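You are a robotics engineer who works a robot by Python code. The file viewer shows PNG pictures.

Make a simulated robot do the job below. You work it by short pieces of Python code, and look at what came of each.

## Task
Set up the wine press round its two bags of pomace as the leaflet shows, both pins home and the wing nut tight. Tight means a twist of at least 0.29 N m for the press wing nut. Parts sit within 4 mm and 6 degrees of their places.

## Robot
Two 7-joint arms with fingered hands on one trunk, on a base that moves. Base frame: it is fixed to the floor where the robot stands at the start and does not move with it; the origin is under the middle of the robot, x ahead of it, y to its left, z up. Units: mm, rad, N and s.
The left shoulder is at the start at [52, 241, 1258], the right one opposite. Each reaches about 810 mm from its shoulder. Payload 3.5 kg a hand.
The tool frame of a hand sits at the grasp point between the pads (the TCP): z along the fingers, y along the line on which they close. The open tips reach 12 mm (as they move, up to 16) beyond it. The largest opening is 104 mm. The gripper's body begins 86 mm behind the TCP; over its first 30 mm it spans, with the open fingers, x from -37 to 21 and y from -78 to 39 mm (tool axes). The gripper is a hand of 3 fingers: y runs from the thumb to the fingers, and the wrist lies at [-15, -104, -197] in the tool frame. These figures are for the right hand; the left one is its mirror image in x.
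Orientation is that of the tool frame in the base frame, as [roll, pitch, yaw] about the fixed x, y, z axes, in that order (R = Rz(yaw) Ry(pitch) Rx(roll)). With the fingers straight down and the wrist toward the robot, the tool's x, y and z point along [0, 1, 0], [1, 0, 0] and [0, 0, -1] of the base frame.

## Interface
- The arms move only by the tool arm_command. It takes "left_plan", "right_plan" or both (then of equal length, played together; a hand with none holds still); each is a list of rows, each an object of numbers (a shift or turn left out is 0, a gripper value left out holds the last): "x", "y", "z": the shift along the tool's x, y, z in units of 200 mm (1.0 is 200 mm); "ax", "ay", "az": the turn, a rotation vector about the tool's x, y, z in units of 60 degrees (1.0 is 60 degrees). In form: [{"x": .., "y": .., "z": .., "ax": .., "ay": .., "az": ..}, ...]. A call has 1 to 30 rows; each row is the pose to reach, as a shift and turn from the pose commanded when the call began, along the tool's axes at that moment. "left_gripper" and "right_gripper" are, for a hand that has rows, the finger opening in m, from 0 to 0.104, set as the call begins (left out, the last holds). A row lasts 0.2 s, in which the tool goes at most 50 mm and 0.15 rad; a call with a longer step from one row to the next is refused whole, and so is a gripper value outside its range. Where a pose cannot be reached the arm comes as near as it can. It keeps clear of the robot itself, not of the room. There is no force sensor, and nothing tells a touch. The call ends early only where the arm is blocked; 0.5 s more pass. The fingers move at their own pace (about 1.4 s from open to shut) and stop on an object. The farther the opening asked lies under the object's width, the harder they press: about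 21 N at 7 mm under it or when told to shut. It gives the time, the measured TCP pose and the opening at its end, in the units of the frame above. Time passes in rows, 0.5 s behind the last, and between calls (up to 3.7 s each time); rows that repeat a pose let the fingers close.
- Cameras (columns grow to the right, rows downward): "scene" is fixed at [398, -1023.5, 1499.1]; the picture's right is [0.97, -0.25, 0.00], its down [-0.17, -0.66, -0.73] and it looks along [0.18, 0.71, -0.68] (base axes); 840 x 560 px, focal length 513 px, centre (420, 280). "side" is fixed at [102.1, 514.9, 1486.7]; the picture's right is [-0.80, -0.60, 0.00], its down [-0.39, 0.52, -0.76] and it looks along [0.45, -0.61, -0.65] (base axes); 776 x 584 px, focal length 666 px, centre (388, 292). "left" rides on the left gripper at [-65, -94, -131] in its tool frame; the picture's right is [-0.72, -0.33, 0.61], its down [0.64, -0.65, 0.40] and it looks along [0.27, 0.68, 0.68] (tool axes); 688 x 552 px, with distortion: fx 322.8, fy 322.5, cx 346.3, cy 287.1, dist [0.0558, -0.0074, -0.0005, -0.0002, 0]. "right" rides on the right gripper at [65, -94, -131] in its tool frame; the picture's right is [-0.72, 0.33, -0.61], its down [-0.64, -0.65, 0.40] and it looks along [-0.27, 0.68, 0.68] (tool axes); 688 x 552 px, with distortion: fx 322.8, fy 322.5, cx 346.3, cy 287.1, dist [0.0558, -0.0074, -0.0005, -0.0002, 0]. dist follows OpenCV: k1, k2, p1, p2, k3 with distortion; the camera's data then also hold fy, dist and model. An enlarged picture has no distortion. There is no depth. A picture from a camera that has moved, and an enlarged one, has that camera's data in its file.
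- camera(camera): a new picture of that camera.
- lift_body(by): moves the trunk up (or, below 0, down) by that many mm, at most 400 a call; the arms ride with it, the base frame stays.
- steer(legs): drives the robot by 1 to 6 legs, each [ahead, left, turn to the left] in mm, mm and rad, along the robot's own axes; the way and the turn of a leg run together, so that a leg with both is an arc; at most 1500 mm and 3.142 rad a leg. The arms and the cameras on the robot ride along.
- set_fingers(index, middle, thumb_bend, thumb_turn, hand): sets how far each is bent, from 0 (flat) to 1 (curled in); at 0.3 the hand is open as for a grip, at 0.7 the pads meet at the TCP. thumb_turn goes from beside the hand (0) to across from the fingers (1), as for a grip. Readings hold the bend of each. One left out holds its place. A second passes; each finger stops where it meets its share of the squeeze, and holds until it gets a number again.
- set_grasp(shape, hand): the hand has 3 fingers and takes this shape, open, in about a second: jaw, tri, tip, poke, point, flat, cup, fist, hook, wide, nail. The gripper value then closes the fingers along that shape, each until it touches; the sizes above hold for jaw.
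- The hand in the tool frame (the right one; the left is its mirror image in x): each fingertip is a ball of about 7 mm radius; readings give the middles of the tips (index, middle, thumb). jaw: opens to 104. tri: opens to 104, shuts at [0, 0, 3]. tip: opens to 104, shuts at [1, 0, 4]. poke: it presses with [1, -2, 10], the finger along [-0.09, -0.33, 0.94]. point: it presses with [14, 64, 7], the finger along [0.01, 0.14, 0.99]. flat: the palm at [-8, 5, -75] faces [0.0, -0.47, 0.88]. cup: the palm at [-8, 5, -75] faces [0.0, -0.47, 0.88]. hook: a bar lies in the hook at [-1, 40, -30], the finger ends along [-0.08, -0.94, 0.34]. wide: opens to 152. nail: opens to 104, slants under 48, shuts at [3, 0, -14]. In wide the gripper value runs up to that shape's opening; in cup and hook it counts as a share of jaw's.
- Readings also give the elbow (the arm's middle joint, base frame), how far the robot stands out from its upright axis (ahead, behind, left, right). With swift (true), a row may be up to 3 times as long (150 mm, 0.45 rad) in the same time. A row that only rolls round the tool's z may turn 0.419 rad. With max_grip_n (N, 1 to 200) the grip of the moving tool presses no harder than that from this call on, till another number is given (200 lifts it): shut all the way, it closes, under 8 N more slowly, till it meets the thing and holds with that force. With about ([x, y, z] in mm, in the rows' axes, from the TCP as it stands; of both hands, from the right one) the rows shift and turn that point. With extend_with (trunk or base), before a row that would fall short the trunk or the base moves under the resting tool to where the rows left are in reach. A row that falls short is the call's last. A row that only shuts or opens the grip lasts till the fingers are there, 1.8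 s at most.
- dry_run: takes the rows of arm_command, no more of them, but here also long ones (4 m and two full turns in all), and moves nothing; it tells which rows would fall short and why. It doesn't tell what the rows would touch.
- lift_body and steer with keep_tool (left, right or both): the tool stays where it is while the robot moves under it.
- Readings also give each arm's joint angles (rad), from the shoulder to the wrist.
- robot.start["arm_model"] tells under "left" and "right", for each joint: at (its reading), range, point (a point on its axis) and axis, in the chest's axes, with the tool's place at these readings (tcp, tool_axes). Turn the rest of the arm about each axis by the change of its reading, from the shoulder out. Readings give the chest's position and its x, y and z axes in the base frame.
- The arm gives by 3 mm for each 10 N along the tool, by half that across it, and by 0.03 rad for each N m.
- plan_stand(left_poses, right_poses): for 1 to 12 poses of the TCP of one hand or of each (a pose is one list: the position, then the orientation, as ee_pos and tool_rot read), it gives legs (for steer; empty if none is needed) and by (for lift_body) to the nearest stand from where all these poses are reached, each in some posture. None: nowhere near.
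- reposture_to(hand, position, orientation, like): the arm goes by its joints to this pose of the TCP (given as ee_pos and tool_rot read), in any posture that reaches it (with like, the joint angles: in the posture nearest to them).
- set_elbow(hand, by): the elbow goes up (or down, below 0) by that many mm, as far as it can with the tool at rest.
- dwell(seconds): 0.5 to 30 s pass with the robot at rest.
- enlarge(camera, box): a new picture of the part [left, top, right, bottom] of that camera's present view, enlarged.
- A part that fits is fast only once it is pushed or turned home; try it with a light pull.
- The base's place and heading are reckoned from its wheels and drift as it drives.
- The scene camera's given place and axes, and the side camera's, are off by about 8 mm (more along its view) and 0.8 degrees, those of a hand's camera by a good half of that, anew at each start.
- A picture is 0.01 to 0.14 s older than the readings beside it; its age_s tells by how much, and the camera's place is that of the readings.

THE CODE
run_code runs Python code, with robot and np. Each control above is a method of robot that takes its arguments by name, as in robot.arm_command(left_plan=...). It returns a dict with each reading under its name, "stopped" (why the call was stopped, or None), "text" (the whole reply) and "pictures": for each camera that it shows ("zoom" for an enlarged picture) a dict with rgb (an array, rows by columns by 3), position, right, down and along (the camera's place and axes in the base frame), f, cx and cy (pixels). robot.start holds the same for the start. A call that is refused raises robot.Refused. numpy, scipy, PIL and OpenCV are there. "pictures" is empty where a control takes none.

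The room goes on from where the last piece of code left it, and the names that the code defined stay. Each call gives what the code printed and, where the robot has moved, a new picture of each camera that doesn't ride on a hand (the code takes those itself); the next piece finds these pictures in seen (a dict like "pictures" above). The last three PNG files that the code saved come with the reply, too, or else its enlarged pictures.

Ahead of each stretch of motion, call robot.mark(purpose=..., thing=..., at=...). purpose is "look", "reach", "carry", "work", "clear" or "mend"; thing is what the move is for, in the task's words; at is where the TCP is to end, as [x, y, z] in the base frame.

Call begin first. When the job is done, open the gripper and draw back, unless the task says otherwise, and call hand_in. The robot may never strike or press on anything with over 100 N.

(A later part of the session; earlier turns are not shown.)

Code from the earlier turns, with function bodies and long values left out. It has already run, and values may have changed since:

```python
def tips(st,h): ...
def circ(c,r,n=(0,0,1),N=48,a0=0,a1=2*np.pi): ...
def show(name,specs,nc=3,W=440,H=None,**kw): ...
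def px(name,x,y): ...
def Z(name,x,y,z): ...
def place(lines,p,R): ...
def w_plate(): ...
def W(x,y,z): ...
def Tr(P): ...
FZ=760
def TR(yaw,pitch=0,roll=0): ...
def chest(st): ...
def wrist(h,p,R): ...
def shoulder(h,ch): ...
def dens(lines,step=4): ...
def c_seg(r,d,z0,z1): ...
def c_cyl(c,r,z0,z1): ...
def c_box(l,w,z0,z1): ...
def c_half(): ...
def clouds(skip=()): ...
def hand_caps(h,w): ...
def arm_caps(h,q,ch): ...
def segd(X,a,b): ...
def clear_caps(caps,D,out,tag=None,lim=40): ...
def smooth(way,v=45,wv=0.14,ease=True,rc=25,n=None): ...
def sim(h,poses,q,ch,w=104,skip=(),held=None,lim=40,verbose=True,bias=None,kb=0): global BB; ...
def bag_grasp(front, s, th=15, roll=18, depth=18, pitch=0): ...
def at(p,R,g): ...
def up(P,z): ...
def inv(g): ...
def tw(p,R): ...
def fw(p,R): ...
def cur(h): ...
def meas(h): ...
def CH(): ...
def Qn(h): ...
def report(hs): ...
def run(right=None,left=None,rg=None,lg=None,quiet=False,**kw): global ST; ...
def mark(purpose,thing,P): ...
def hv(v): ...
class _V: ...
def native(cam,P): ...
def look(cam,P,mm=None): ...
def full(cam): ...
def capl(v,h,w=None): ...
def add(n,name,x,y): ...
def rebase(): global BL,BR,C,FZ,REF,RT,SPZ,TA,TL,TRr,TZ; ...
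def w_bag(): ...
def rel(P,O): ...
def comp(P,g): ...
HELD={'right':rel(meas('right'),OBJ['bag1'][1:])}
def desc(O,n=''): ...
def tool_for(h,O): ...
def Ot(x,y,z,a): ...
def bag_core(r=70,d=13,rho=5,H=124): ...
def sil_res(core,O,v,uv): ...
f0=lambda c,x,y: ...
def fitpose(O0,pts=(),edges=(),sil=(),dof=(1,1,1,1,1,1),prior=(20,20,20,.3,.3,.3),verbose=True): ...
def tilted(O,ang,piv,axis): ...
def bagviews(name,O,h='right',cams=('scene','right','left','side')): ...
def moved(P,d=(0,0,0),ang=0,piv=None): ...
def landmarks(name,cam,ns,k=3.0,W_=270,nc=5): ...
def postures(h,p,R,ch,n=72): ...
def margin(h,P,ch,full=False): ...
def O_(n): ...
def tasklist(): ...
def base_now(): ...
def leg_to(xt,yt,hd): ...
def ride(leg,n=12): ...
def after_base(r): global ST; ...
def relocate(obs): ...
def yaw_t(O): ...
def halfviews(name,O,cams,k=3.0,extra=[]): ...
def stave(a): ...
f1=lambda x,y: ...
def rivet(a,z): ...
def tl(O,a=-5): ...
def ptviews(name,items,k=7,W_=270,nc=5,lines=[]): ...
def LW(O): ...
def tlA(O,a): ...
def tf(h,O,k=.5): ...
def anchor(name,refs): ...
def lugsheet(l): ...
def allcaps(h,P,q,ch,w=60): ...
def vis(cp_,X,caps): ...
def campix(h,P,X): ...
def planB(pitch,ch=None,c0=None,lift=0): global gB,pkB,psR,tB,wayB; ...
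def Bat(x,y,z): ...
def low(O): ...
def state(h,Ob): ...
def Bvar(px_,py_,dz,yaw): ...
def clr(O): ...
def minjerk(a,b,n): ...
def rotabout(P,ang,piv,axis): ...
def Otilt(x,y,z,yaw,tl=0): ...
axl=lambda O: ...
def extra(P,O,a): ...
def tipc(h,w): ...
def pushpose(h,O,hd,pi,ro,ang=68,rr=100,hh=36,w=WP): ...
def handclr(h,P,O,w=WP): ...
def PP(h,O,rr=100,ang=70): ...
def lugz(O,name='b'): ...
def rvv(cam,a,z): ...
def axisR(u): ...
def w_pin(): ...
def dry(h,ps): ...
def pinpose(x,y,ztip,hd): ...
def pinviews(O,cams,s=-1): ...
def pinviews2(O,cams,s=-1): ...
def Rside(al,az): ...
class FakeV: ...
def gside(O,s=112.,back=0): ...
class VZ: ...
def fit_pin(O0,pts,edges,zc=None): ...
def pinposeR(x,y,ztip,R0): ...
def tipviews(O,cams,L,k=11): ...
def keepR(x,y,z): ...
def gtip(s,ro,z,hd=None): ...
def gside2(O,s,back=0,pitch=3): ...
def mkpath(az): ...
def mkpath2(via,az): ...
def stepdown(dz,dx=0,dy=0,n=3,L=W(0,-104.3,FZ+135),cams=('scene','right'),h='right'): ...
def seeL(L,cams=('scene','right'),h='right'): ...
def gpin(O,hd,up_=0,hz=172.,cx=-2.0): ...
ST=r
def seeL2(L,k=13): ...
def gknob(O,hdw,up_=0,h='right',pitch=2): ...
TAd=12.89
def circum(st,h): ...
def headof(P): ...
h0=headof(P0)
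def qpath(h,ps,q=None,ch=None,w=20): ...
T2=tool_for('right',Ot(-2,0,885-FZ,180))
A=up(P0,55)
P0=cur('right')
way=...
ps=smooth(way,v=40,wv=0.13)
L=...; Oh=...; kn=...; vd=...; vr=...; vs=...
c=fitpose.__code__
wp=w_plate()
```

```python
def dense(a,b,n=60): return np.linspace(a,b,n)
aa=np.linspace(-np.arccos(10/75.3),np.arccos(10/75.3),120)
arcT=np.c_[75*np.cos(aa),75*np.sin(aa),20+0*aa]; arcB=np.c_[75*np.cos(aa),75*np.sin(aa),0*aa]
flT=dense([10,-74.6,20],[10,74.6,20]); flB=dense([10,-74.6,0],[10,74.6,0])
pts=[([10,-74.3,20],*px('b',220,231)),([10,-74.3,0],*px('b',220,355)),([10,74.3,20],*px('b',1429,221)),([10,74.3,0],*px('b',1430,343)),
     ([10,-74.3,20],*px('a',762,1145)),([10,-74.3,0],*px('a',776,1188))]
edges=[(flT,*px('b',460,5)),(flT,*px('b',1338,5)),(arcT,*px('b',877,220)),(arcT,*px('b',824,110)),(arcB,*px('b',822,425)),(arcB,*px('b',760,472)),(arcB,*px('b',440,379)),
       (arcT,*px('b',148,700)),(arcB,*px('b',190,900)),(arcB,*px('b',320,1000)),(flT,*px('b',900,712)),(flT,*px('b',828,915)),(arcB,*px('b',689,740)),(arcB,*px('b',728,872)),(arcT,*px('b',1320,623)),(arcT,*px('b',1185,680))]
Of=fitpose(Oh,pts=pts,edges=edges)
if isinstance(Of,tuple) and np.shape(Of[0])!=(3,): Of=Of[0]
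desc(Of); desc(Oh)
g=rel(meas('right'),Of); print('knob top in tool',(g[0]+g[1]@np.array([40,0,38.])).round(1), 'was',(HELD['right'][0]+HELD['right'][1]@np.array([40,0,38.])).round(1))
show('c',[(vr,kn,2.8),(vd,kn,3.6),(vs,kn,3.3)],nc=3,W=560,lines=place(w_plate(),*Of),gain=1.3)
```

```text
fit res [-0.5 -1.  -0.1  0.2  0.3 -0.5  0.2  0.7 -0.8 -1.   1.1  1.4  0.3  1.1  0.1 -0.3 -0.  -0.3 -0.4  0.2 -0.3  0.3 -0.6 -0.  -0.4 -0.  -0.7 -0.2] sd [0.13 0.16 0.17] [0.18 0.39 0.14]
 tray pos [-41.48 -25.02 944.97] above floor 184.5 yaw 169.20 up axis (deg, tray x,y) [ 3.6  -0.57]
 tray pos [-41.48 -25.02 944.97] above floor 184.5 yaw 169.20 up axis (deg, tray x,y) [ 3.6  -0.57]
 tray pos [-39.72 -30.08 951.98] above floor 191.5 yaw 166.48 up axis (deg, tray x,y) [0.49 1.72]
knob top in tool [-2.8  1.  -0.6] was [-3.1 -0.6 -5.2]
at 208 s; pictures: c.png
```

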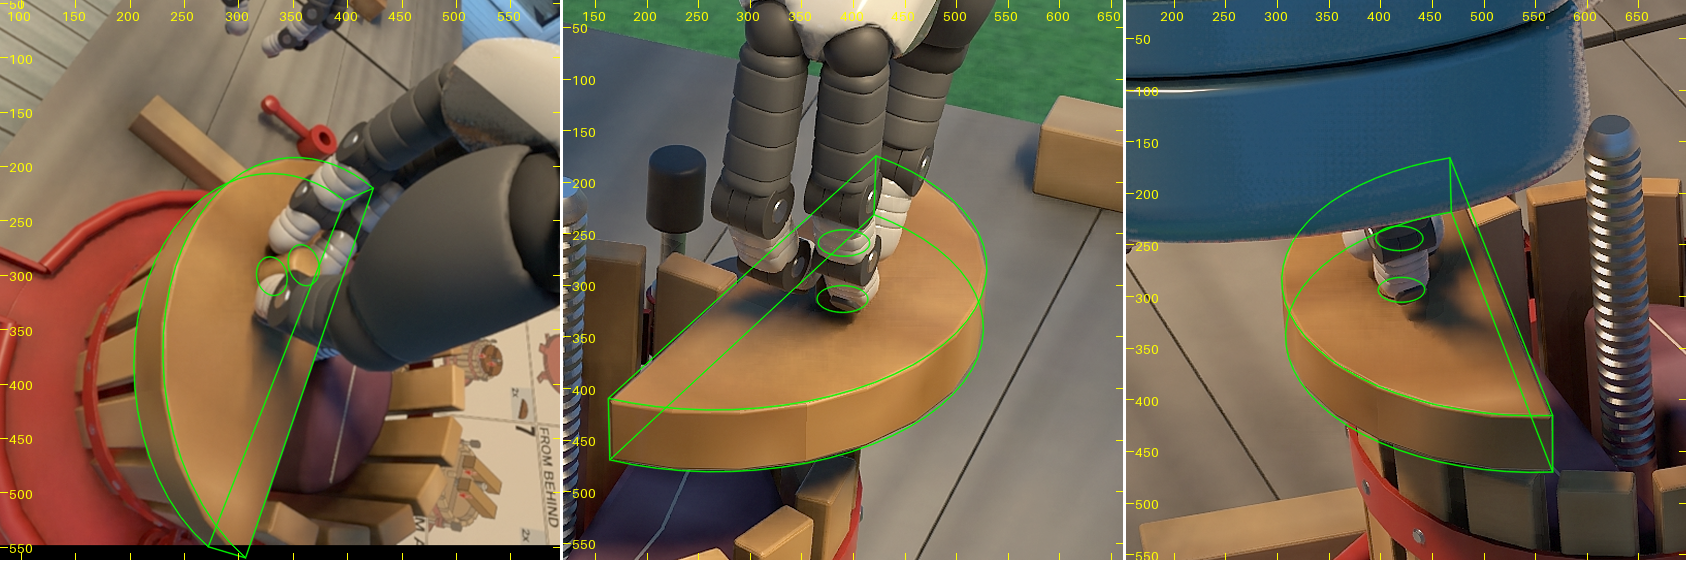

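```python
state('right',Of)
print(HELD['right'][0], g[0])
HELD['right']=g
P0=cur('right')
eM=meas('right')[0]-P0[0]; print(eM)
T1=tool_for('right',Ot(-1.8,0,927-FZ,180)); print(Tr(T1[0]),headof(T1))
T1=(T1[0]-0.5*eM*np.array([1,1,0]),T1[1])
Tm=tool_for('right',Ot(-12,-5,938-FZ,178))
ps=smooth([P0,Tm,T1],n=5)
T2=tool_for('right',Ot(-1.5,0,885-FZ,180))
out=sim('right',ps+minjerk(T1,T2,3),Qn('right'),CH(),9,held=('plateR',*HELD['right']),skip=())
r=run(right=ps)
print(circum(ST,'right'))
Oh=comp(meas('right'),HELD['right']); kn=Oh[0]+Oh[1]@np.array([30,0,10.]); L=place(w_plate(),*Oh); desc(Oh)
vr=look('right',kn,230); vd=look('side',kn,190); vs=look('scene',kn,190); vl=look('left',kn,200)
show('a',[(vr,kn,3.2),(vd,kn,4.2),(vs,kn,4.2),(vl,kn,4)],nc=2,W=760,H=640,lines=L,gain=1.3)
```

```text
tips in part frame [array([48.2, -7.1, 33.2]), array([31.9, -8.2, 33.5]), array([42.6, 14.4, 33.9])]
up in own heading [-3.64 -0.11]
[-43.04  -4.1   32.68] [-40.41   0.53  39.71]
[-1.11 -0.66 -0.2 ]
[-44.53  -1.01 964.19] 90.38181985633732
right rows 8 ikerr 0.0 q_end [ 1.51  0.33 -1.83  1.32  1.94 -0.69 -0.81] margin [1.25 0.73 0.65 0.88 0.91 1.27 2.19] elbow_end(tray) [-197. -320. 1211.] maxdq 0.12
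    [(2.3, 'plateR-bag1', 7), (2.5, 'plateR-halfB', 7), (2.9, 'plateR-spindle', 4), (14.9, 'idx-halfB', 7), (15.0, 'plateR-halfA', 5), (16.2, 'tip-halfB', 7), (18.0, 'palm-spindle', 7), (18.3, 'tip-spindle', 4), (22.4, 'plateR-pin2', 4)]
t=209.3 right at [ 503.65 -161.02  964.2 ] tray [-45.47  -0.5  964.2 ] err [-1.58 -0.04  0.01] rot [ 0.13  0.06 -0.12] w 5.1 bend [0.67, 0.68, 0.68, 1.0]
   tips [[5.6, 10.1, 4.3], [-11.0, 10.2, 4.5], [-0.4, -11.7, 3.0]] q [ 1.59  0.36 -1.8   1.4   1.94 -0.73 -0.73] elbow(tray) [-192. -327. 1235.]
(array([-2.8,  0.7]), np.float64(12.6))
 tray pos [ -2.76   0.51 926.99] above floor 166.5 yaw 179.88 up axis (deg, tray x,y) [ 0.03 -0.14]
at 209 s; pictures: scene, side, a.png
```

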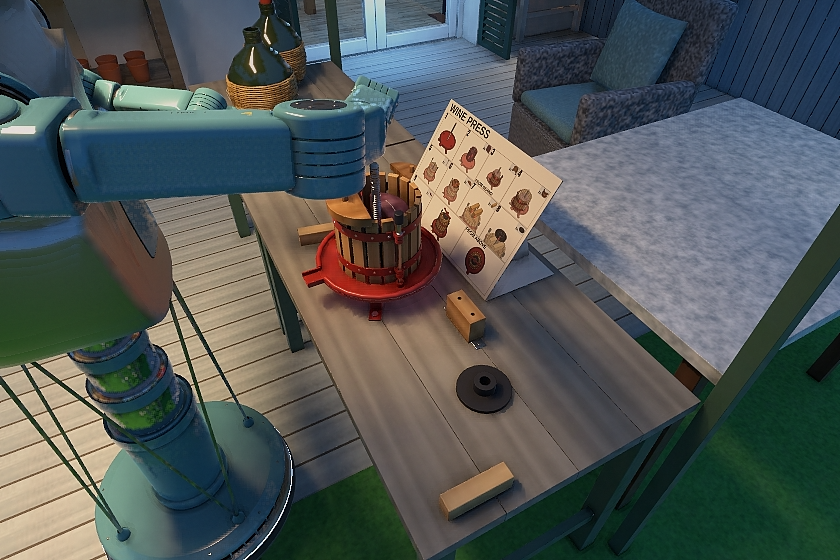

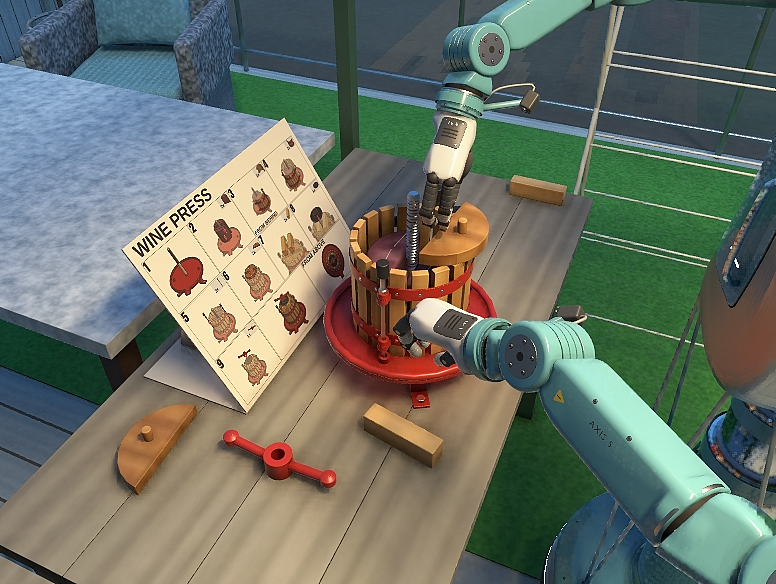

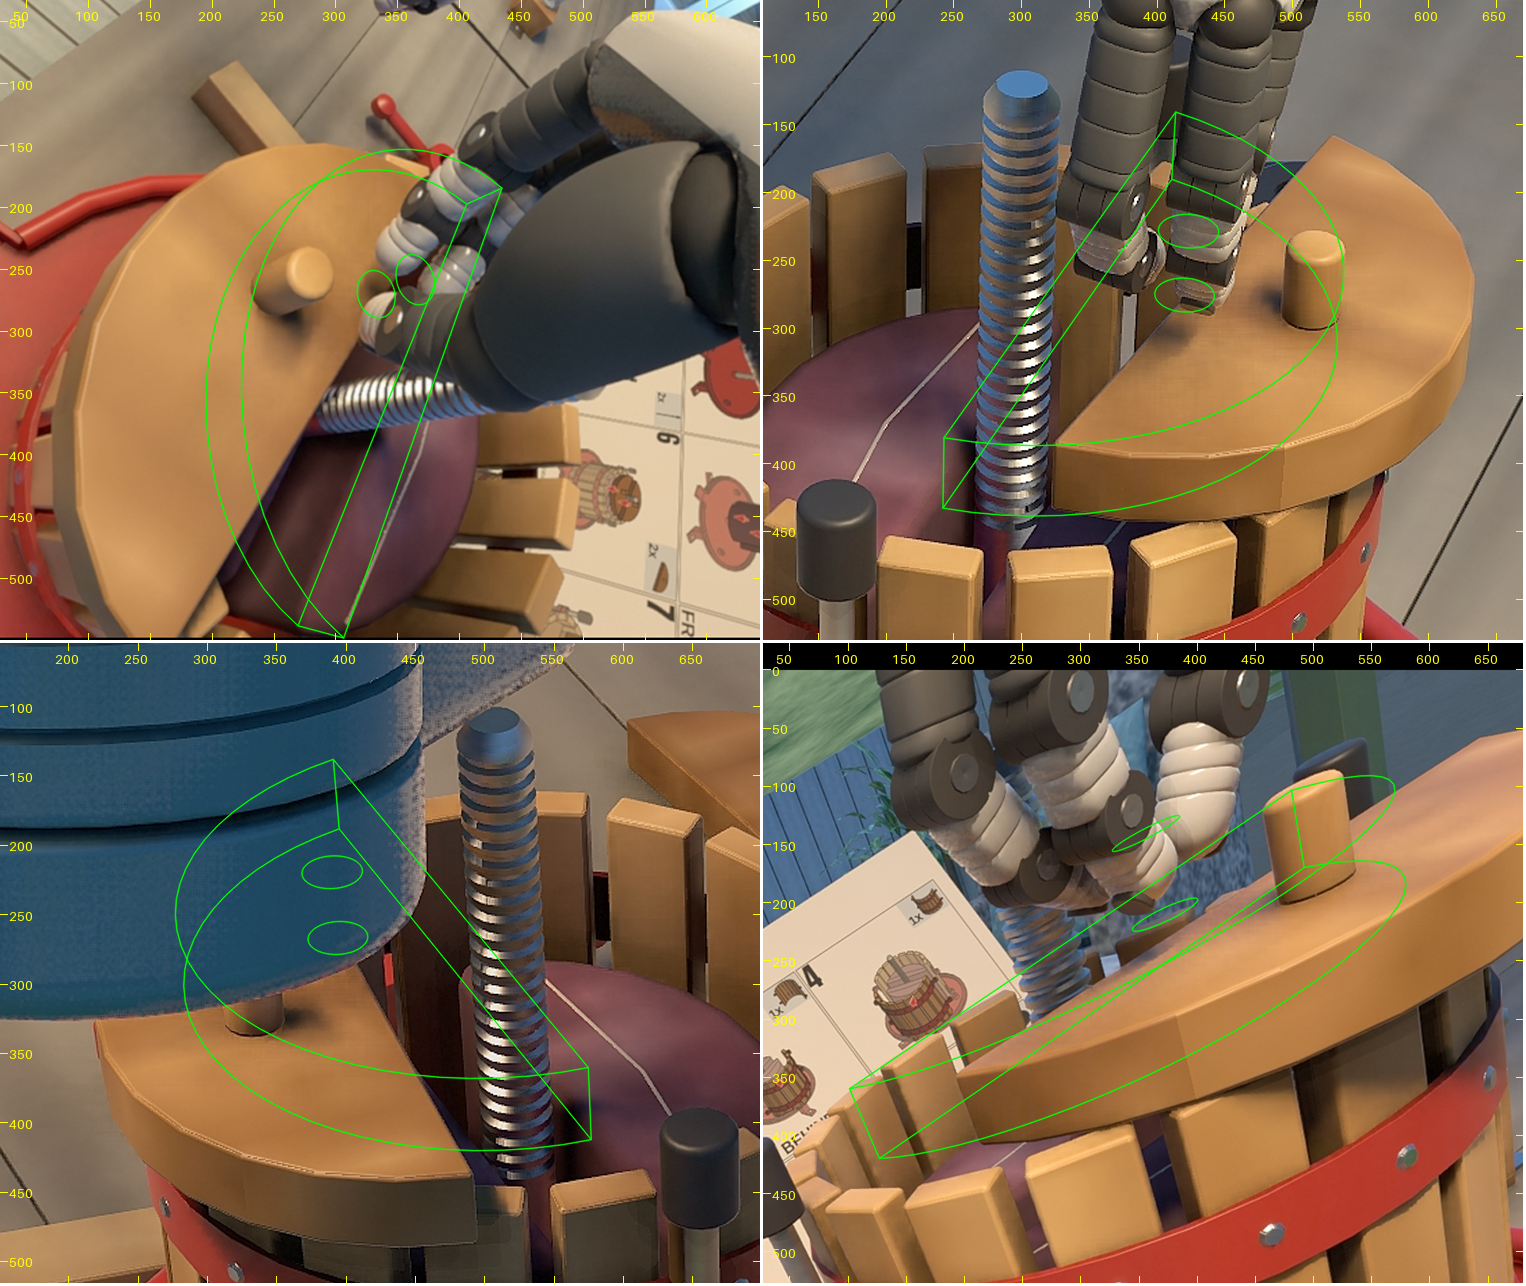

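```python
pts=[([10,-74.3,20],*px('a',1055,443)),([10,-74.3,0],*px('a',1053,508)),([10,74.3,20],*px('a',1333,136)),([40,0,38],*px('a',1314,244)),
     ([10,74.3,20],*px('a',474,1176)),([10,74.3,0],*px('a',476,1241)),([10,-74.3,20],*px('a',958,1073)),([10,-74.3,0],*px('a',979,1142)),([40,0,38],*px('a',309,270))]
Of=fitpose(Ot(-33,-10,160,175),pts=pts)
kn=Of[0]+Of[1]@np.array([40,0,38.]); print(Tr(kn))
show('c',[(vr,kn,3.2),(vd,kn,4),(vs,kn,4),(vr,kn,10),(vd,kn,10),(vl,kn,10)],nc=3,W=540,lines=place(w_plate(),*Of),gain=1.3)
import dis
print([ (i.opname,i.argrepr) for i in dis.get_instructions(run) if i.opname in('LOAD_GLOBAL','LOAD_CONST','POP_JUMP_IF_NONE','POP_JUMP_IF_NOT_NONE','STORE_SUBSCR')][:45])
```

```text
fit res [-0.5 -1.4  0.   0.  -0.8 -0.2  0.2  0.3  0.1 -0.2 -0.1  1.5 -0.2 -0.5  1.9  1.1  0.1 -1.4] sd [0.19 0.23 0.19] [0.17 0.38 0.17]
 tray pos [-31.35 -17.66 919.62] above floor 159.2 yaw 173.53 up axis (deg, tray x,y) [ 2.43 -0.74]
[-69.45 -13.66 959.32]
[('LOAD_GLOBAL', 'max + NULL'), ('LOAD_CONST', '<code object <genexpr> at 0x7f90593aabc0, file "code27", line 17>'), ('LOAD_CONST', "'right'"), ('LOAD_CONST', "'left'"), ('POP_JUMP_IF_NOT_NONE', 'to L2'), ('LOAD_GLOBAL', 'list + NULL'), ('LOAD_CONST', '-1'), ('LOAD_GLOBAL', 'len + NULL'), ('LOAD_GLOBAL', 'rows_for + NULL'), ('LOAD_GLOBAL', 'CMD'), ('LOAD_GLOBAL', 'fw + NULL'), ('LOAD_CONST', "'_plan'"), ('STORE_SUBSCR', ''), ('POP_JUMP_IF_NOT_NONE', 'to L5'), ('LOAD_CONST', '1000'), ('LOAD_CONST', "'_gripper'"), ('STORE_SUBSCR', ''), ('LOAD_GLOBAL', 'GW'), ('STORE_SUBSCR', ''), ('LOAD_GLOBAL', 'robot'), ('LOAD_CONST', '()'), ('LOAD_GLOBAL', 'ST'), ('LOAD_CONST', "'right'"), ('LOAD_CONST', "'left'"), ('POP_JUMP_IF_NOT_NONE', 'to L8'), ('LOAD_CONST', "'right'"), ('LOAD_CONST', "'left'"), ('POP_JUMP_IF_NOT_NONE',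 'to L11'), ('LOAD_CONST', "'stopped'"), ('LOAD_GLOBAL', 'fw + NULL'), ('LOAD_CONST', '-1'), ('LOAD_GLOBAL', 'pose + NULL'), ('LOAD_GLOBAL', 'CMD'), ('STORE_SUBSCR', ''), ('LOAD_CONST', "'stopped'"), ('LOAD_GLOBAL', 'report + NULL'), ('LOAD_GLOBAL', 'np'), ('LOAD_CONST', "'chest position'"), ('LOAD_CONST', "'chest position'"), ('LOAD_GLOBAL', 'np'), ('LOAD_CONST', '2'), ('LOAD_GLOBAL', 'print + NULL'), ('LOAD_CONST', "'chest moved'")]
at 209 s; pictures: c.png
```

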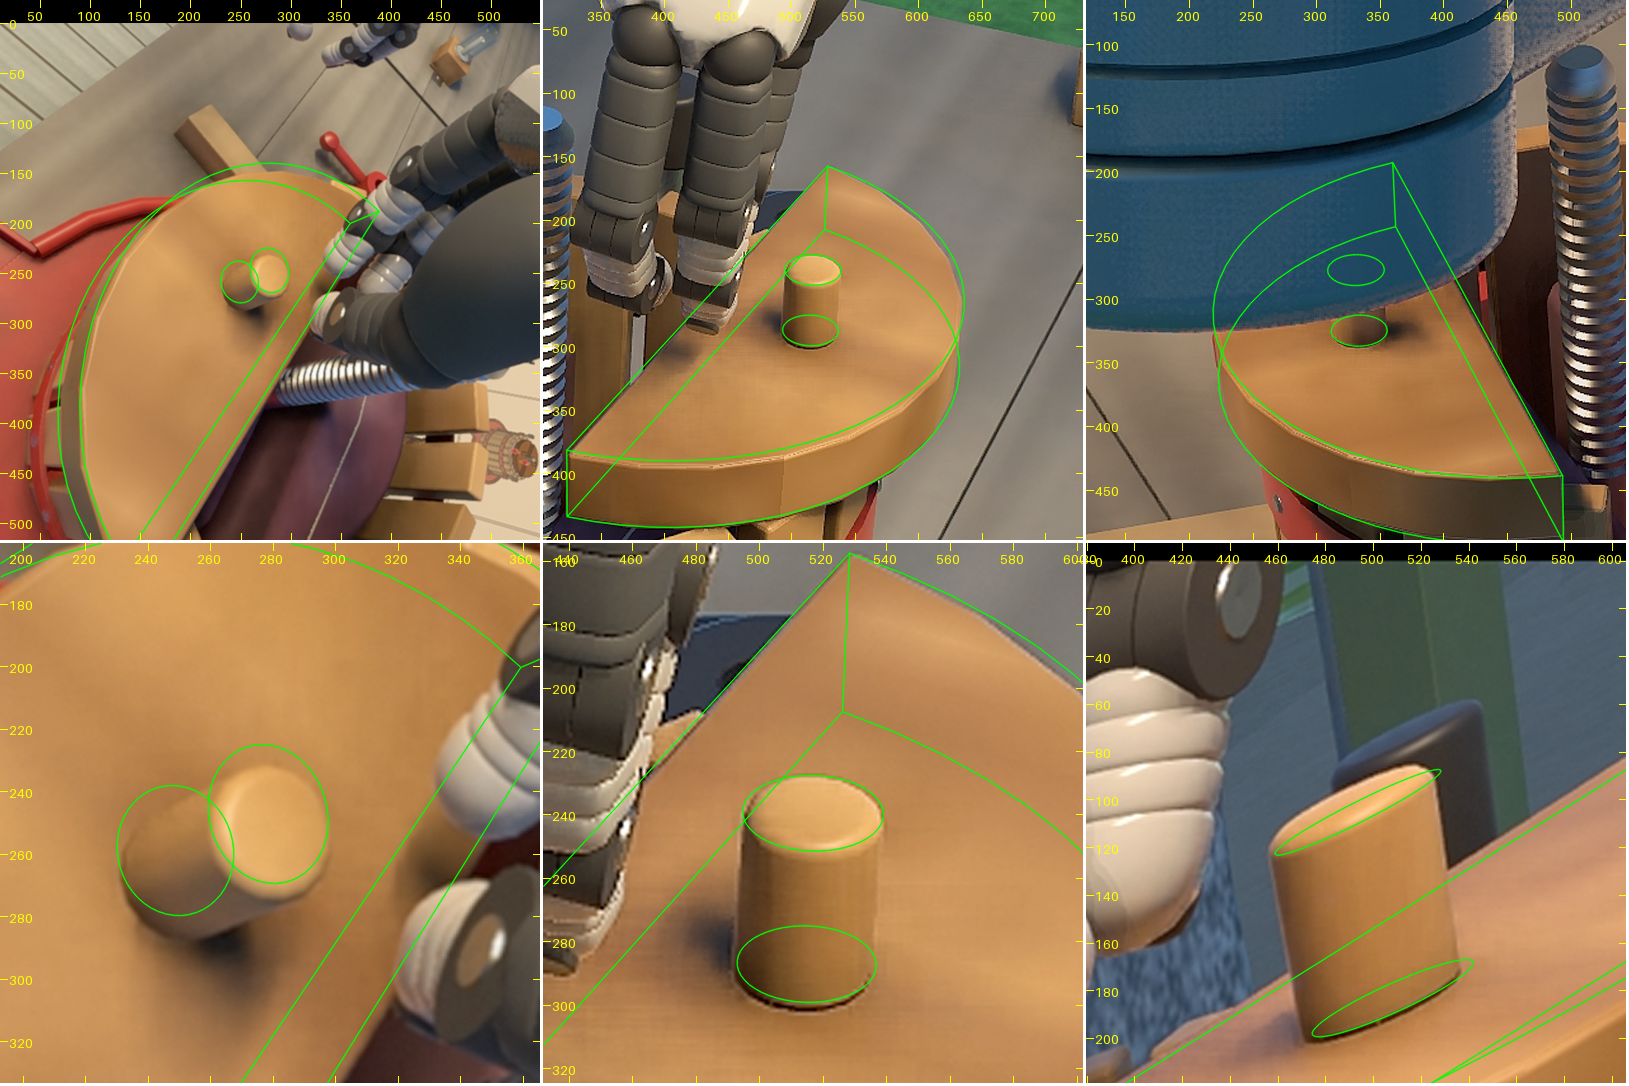

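```python
vr=look('right',kn,200); vd=look('side',kn,190); vs=look('scene',kn,190); vl=look('left',kn,200)
vr2=look('right',kn,70); vd2=look('side',kn,90)
O1=Ot(-31.3,-17.6,920-FZ,173.5)
show('c',[(vr,kn,3.2),(vd,kn,3.6),(vs,kn,3.6),(vr2,kn,10),(vd2,kn,10),(vl,kn,10)],nc=3,W=540,lines=place(w_plate(),*O1),gain=1.3)
print(vr.rep['time'] if isinstance(vr.rep,dict) and 'time' in vr.rep else type(vr.rep))
```

```text
<class 'tuple'>
at 209 s; pictures: c.png
```

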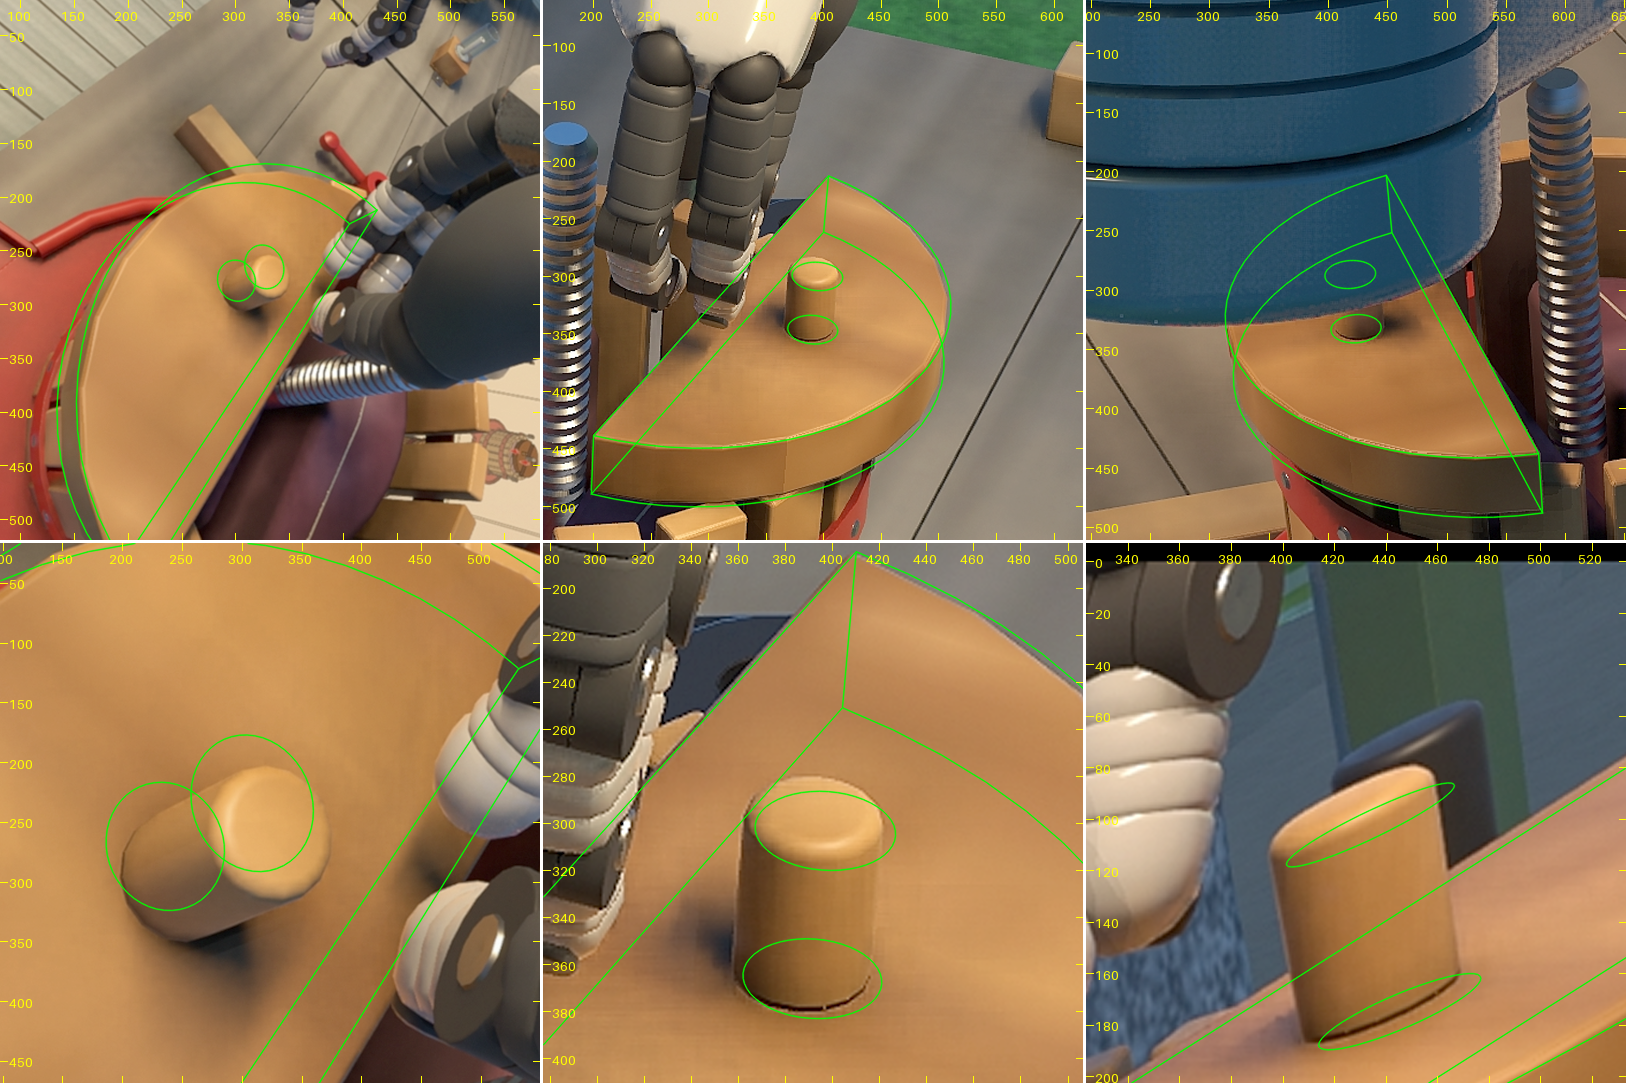

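```python
kh=Z('c',270,833,959.3); ks=Z('c',812,818,959.3); print(Tr(kh),Tr(ks),Tr(kn))
tp=tips(ST,'right'); print([Tr(t).round(1) for t in tp])
Lt=[circ(t,7,n=np.array([102,515,1487])-t) for t in tp]
vd2=look('side',tp.mean(0),90)
show('d',[(vd2,tp.mean(0),9),(vl,tp.mean(0),8)],nc=2,W=540,lines=Lt,gain=1.3)
print(headof(cur('right')), cur('right')[1].round(3))
```

```text
[-68.3  -15.39 959.3 ] [-69.71 -12.74 959.3 ] [-69.45 -13.66 959.32]
[array([-50.3,  13.3, 959.6]), array([-33.7,  13.5, 960.4]), array([-44.2,  -8.5, 961.1])]
90.3818198563373 [[-0.97 -0.23  0.06]
 [-0.23  0.97  0.02]
 [-0.06  0.01 -1.  ]]
at 209 s; pictures: d.png
```

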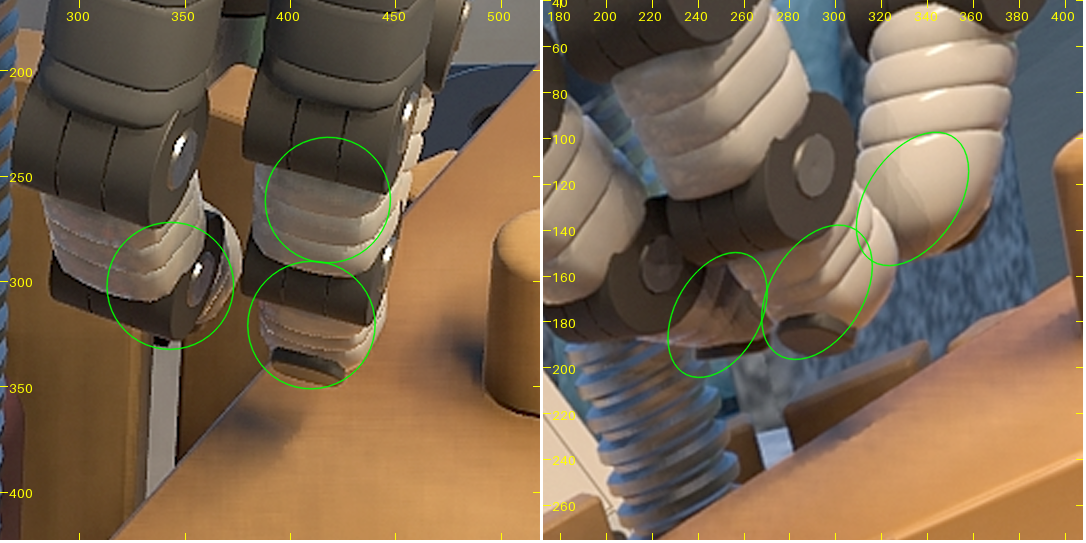

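```python
P0=cur('right')
Rg=Of[1]@np.linalg.inv(Ot(0,0,0,180)[1])@TR(90+TAd)
kc=kh-Of[1][:,2]*8.6     # grip point on the knob axis, reading frame
G=(kc-Rg@np.array([-1.8,-0.5,3.7]),Rg); print(Tr(G[0]),headof(G))
eM=meas('right')[0]-P0[0]
Gc=(G[0]-0.3*eM,G[1])
ps=smooth([P0,(W(-50,-11,965),minjerk(P0,G,2)[0][1]),(Gc[0]+np.array([0,0,4.]),G[1]),Gc],n=5,rc=8)
ps=[P0]+ps
print([Tr(p[0]).round(1) for p in ps])
mark('mend','half plate',G)
r=run(right=ps,rg=30,max_grip_n=12)
vr2=look('right',kn,70); vd2=look('side',kn,90); vl=look('left',kn,100)
show('c',[(vr2,kn,10),(vd2,kn,8),(vl,kn,8)],nc=3,W=540,lines=place(w_plate(),*Of),gain=1.3)
```

```text
[-70.24 -14.62 954.49] 83.51319049900384
[array([-43.9,  -0.8, 964.2]), array([-46. ,  -4.2, 964.5]), array([-50.4, -10.1, 964.6]), array([-60.9, -13. , 961.4]), array([-68. , -14.4, 957.4]), array([-69.8, -14.7, 954.5])]
t=211.7 right at [ 482.39 -180.67  955.2 ] tray [-70.57 -14.91 955.2 ] err [-0.73 -0.37  0.72] rot [-0.18 -0.23  0.12] w 28.8 bend [0.58, 0.59, 0.59, 1.0]
   tips [[5.9, 21.9, 3.5], [-10.6, 21.8, 4.3], [0.2, -22.9, 2.9]] q [ 1.62  0.42 -1.87  1.52  1.93 -0.67 -0.55] elbow(tray) [-198. -347. 1238.]
chest moved [ 2.2  1.3 -3.8]
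at 212 s; pictures: scene, side, c.png
```

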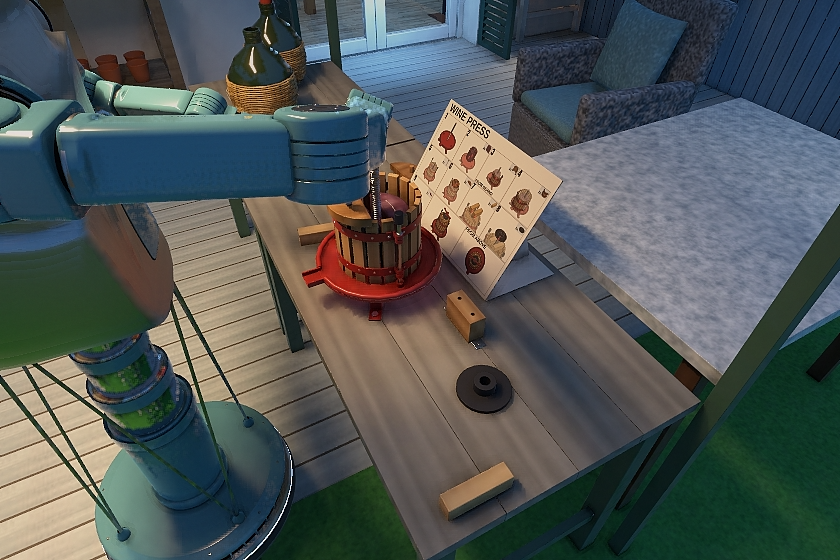

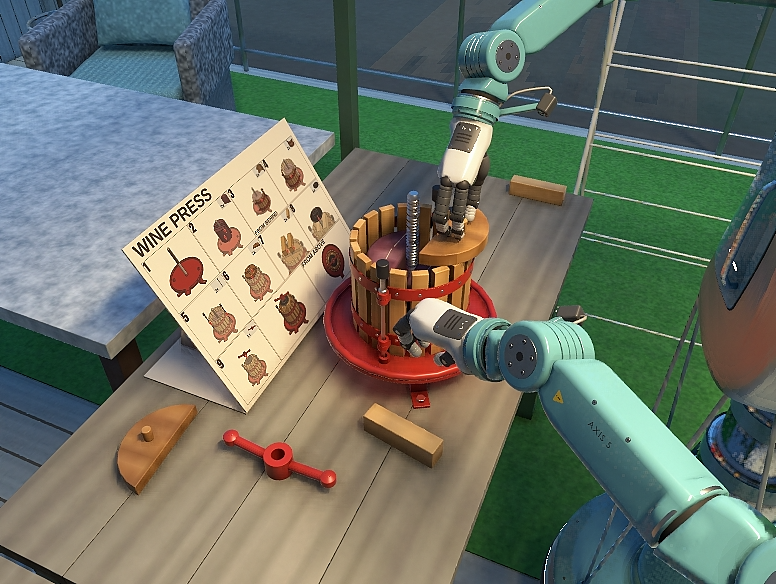

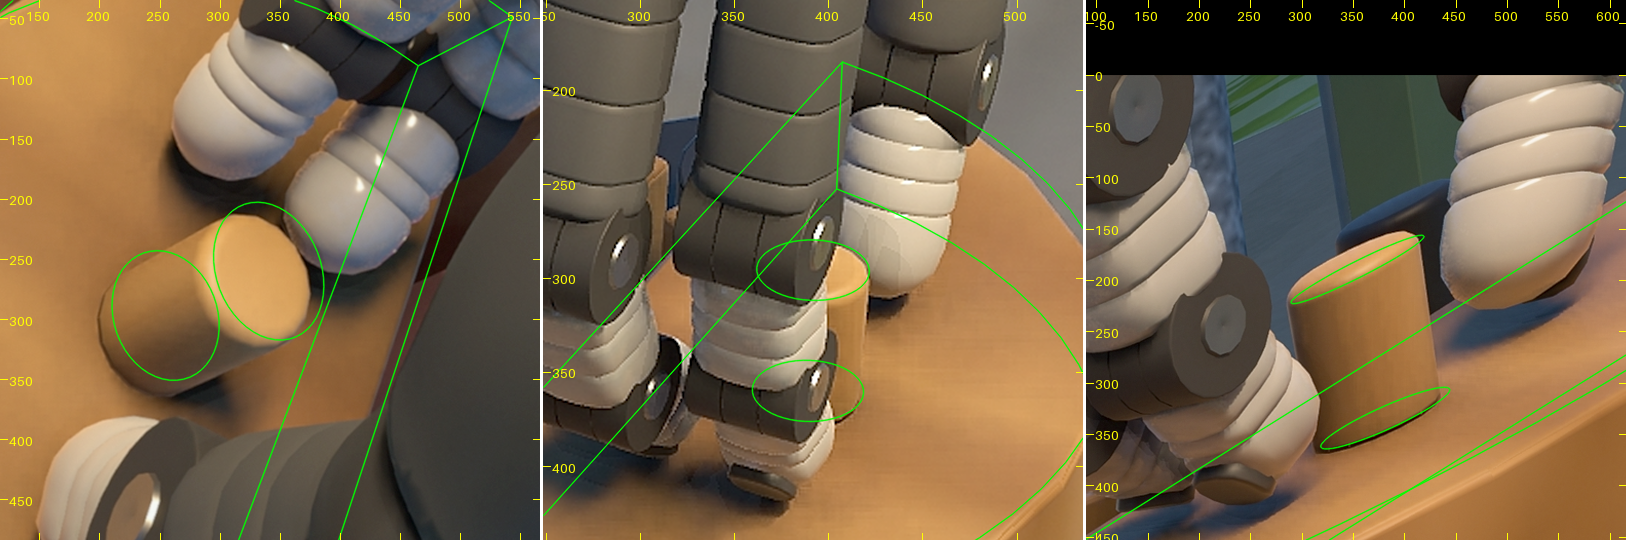

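```python
M=meas('right')
for z in [958.3,959.3,960.3]:
    kh2=Z('c',254,278,z); k=kh2-Of[1][:,2]*8
    print(Tr(kh2),(M[1].T@(k-M[0])).round(1))
tp=tips(ST,'right')
Lt=[circ(t,7,n=M[0]+M[1]@np.array([65,-94,-131])-t) for t in tp]
show('d',[(vr2,kn,10)],nc=1,W=640,lines=Lt,gain=1.3)
```

```text
[-70.32 -14.8  958.3 ] [-0.1  0.2  4.9]
[-70.86 -15.45 959.3 ] [ 0.4 -0.5  3.9]
[-71.41 -16.1  960.3 ] [ 0.9 -1.2  2.9]
at 212 s; pictures: d.png
```

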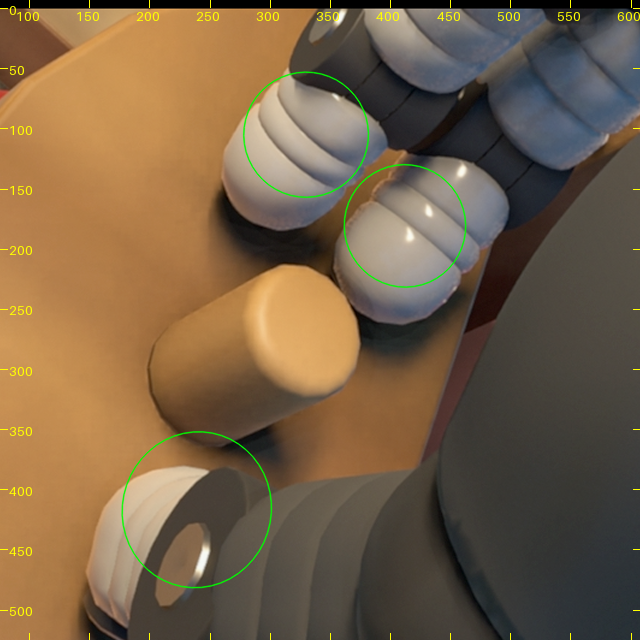

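```python
def tipsW(h):
    M=meas(h); return np.array([M[0]+M[1]@np.array(t) for t in ST[h+'_fingertips']])
tp=tipsW('right')
Lt=[circ(t,7,n=M[0]+M[1]@np.array([65,-94,-131])-t) for t in tp]
show('d',[(vr2,kn,10)],nc=1,W=640,lines=Lt,gain=1.3)
Lt=[circ(t,7,n=np.array([102,515,1487])-t) for t in tp]
show('e',[(vd2,kn,9)],nc=1,W=640,lines=Lt,gain=1.3)
```

```text
at 212 s; pictures: d.png, e.png
```

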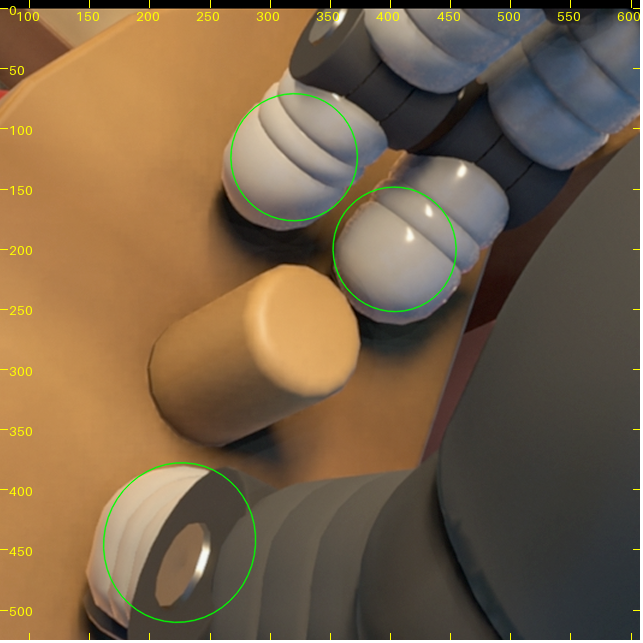

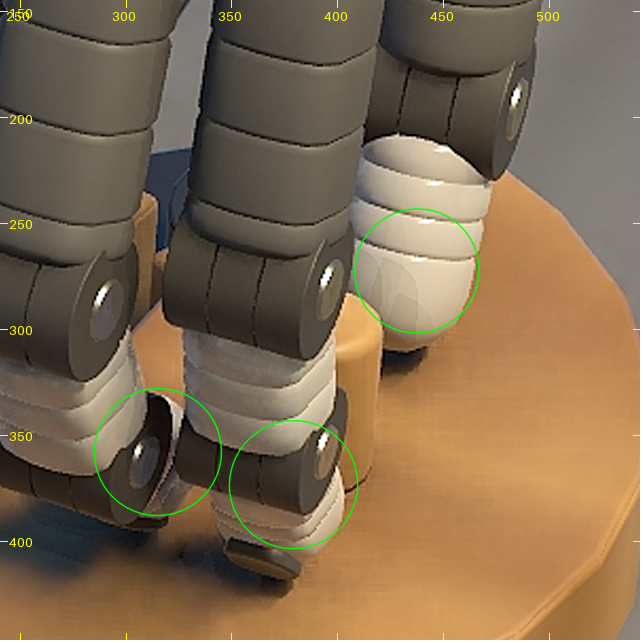

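```python
P=cur('right')
G2=(P[0]+P[1]@np.array([2.0,0.3,0]),P[1])
r=run(right=[G2],rg=20)
r=robot.set_fingers(index=0.70,middle=0.70,thumb_bend=0.73,hand='right'); ST=r
report(['right']); print(circum(ST,'right'))
vr=look('right',kn,200); vd=look('side',kn,190); vs=look('scene',kn,190); vr2=look('right',kn,70)
show('c',[(vr2,kn,9),(vd,kn,3.6),(vs,kn,3.6)],nc=3,W=540,lines=place(w_plate(),*Of),gain=1.3)
```

```text
t=212.3 right at [ 481.29 -181.36  955.  ] tray [-71.8  -15.34 955.  ] err [ 0.19 -1.14  0.43] rot [-0.16 -0.34  0.12] w 23.1 bend [0.63, 0.61, 0.61, 1.0]
   tips [[6.0, 16.2, 3.6], [-11.0, 19.4, 4.8], [0.7, -18.1, 3.0]] q [ 1.63  0.43 -1.88  1.53  1.92 -0.67 -0.54] elbow(tray) [-197. -350. 1237.]
t=213.7 right at [ 480.99 -181.36  955.5 ] tray [-72.09 -15.27 955.5 ] err [-0.11 -1.14  0.93] rot [-0.01 -0.21  0.05] w 5.4 bend [0.63, 0.64, 0.71, 1.0]
   tips [[6.3, 11.7, 5.7], [-11.4, 11.6, 5.7], [-0.5, -6.6, 2.6]] q [ 1.63  0.43 -1.88  1.53  1.93 -0.67 -0.54] elbow(tray) [-198. -350. 1240.]
(array([-2.5,  4.6]), np.float64(11.3))
at 214 s; pictures: scene, side, c.png
```

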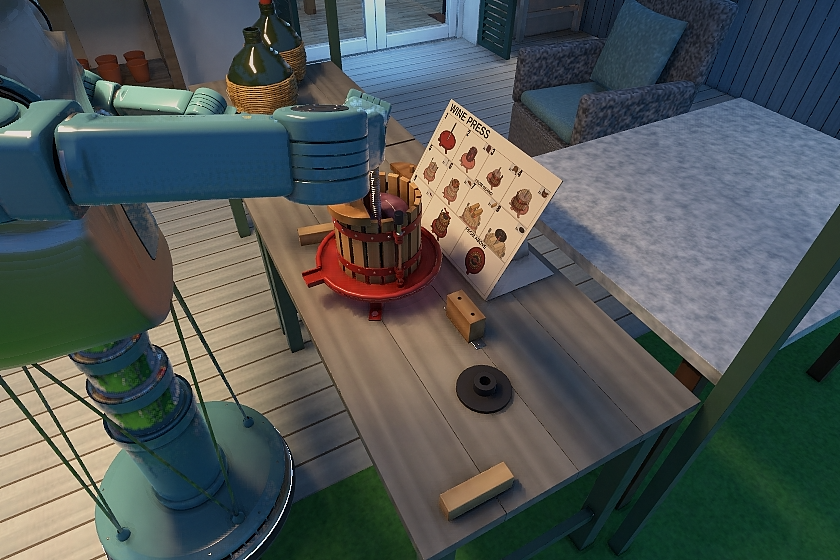

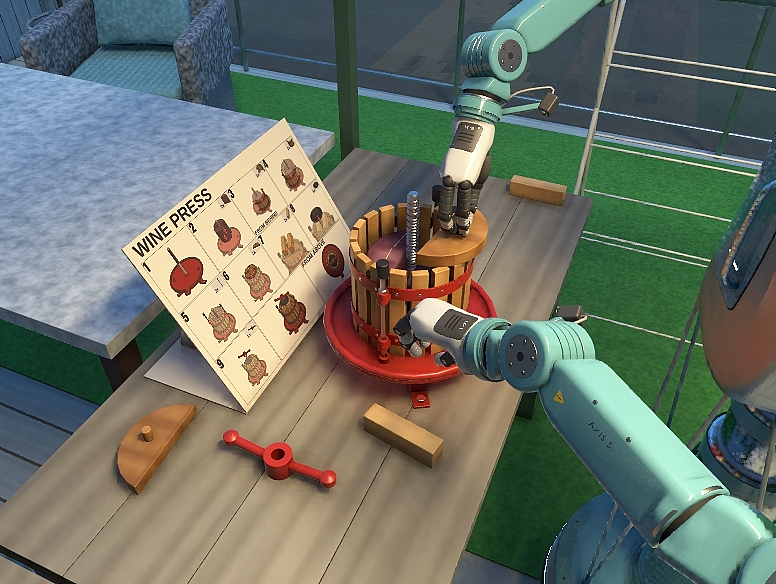

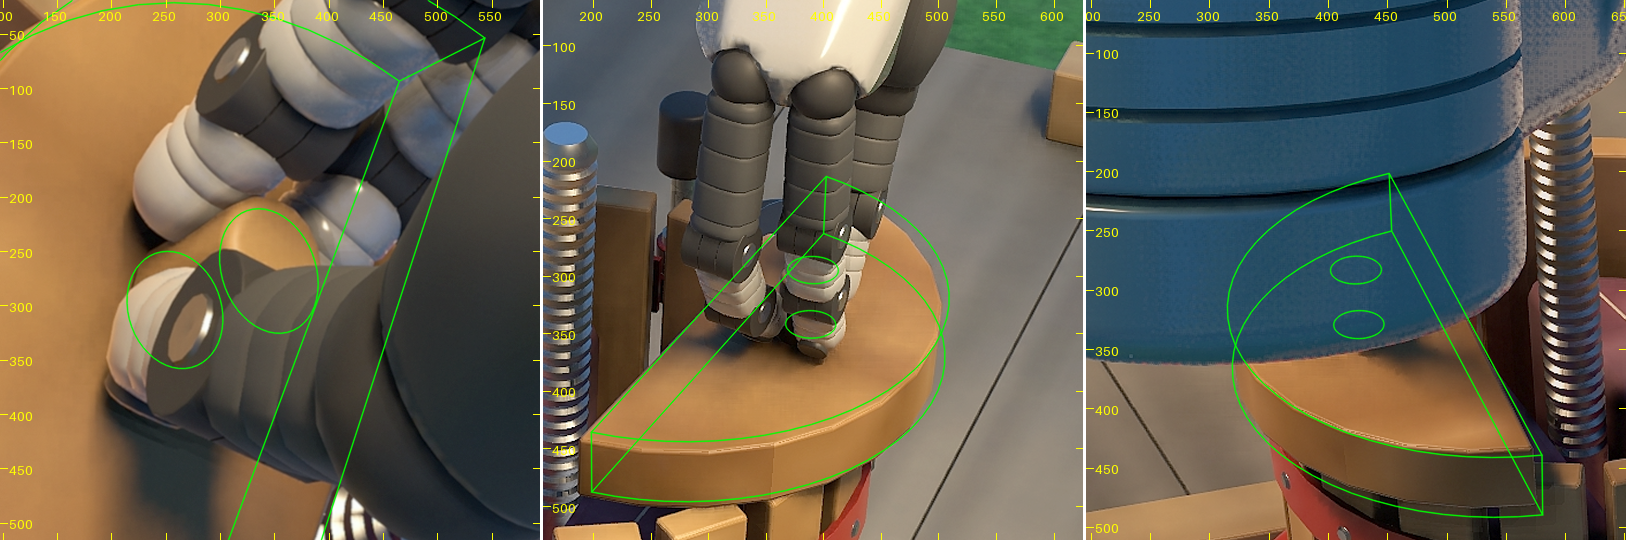

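```python
M=meas('right')
Og=(Of[0]+M[1]@np.array([-0.5,4.6,0]),Of[1])
def PP(O,m): return O[0]+O[1]@np.array(m,float)
vl=look('left',PP(Og,[30,-30,10]),200)
show('b',[(vd,PP(Og,[18,-70,10]),8),(vd,PP(Og,[62,10,15]),5),(vs,PP(Og,[30,60,10]),6),(vr,PP(Og,[25,45,15]),4),(vl,PP(Og,[25,-60,10]),6),(vl,PP(Og,[62,-20,10]),5)],nc=3,W=540,gain=1.3)
```

```text
at 214 s; pictures: b.png
```

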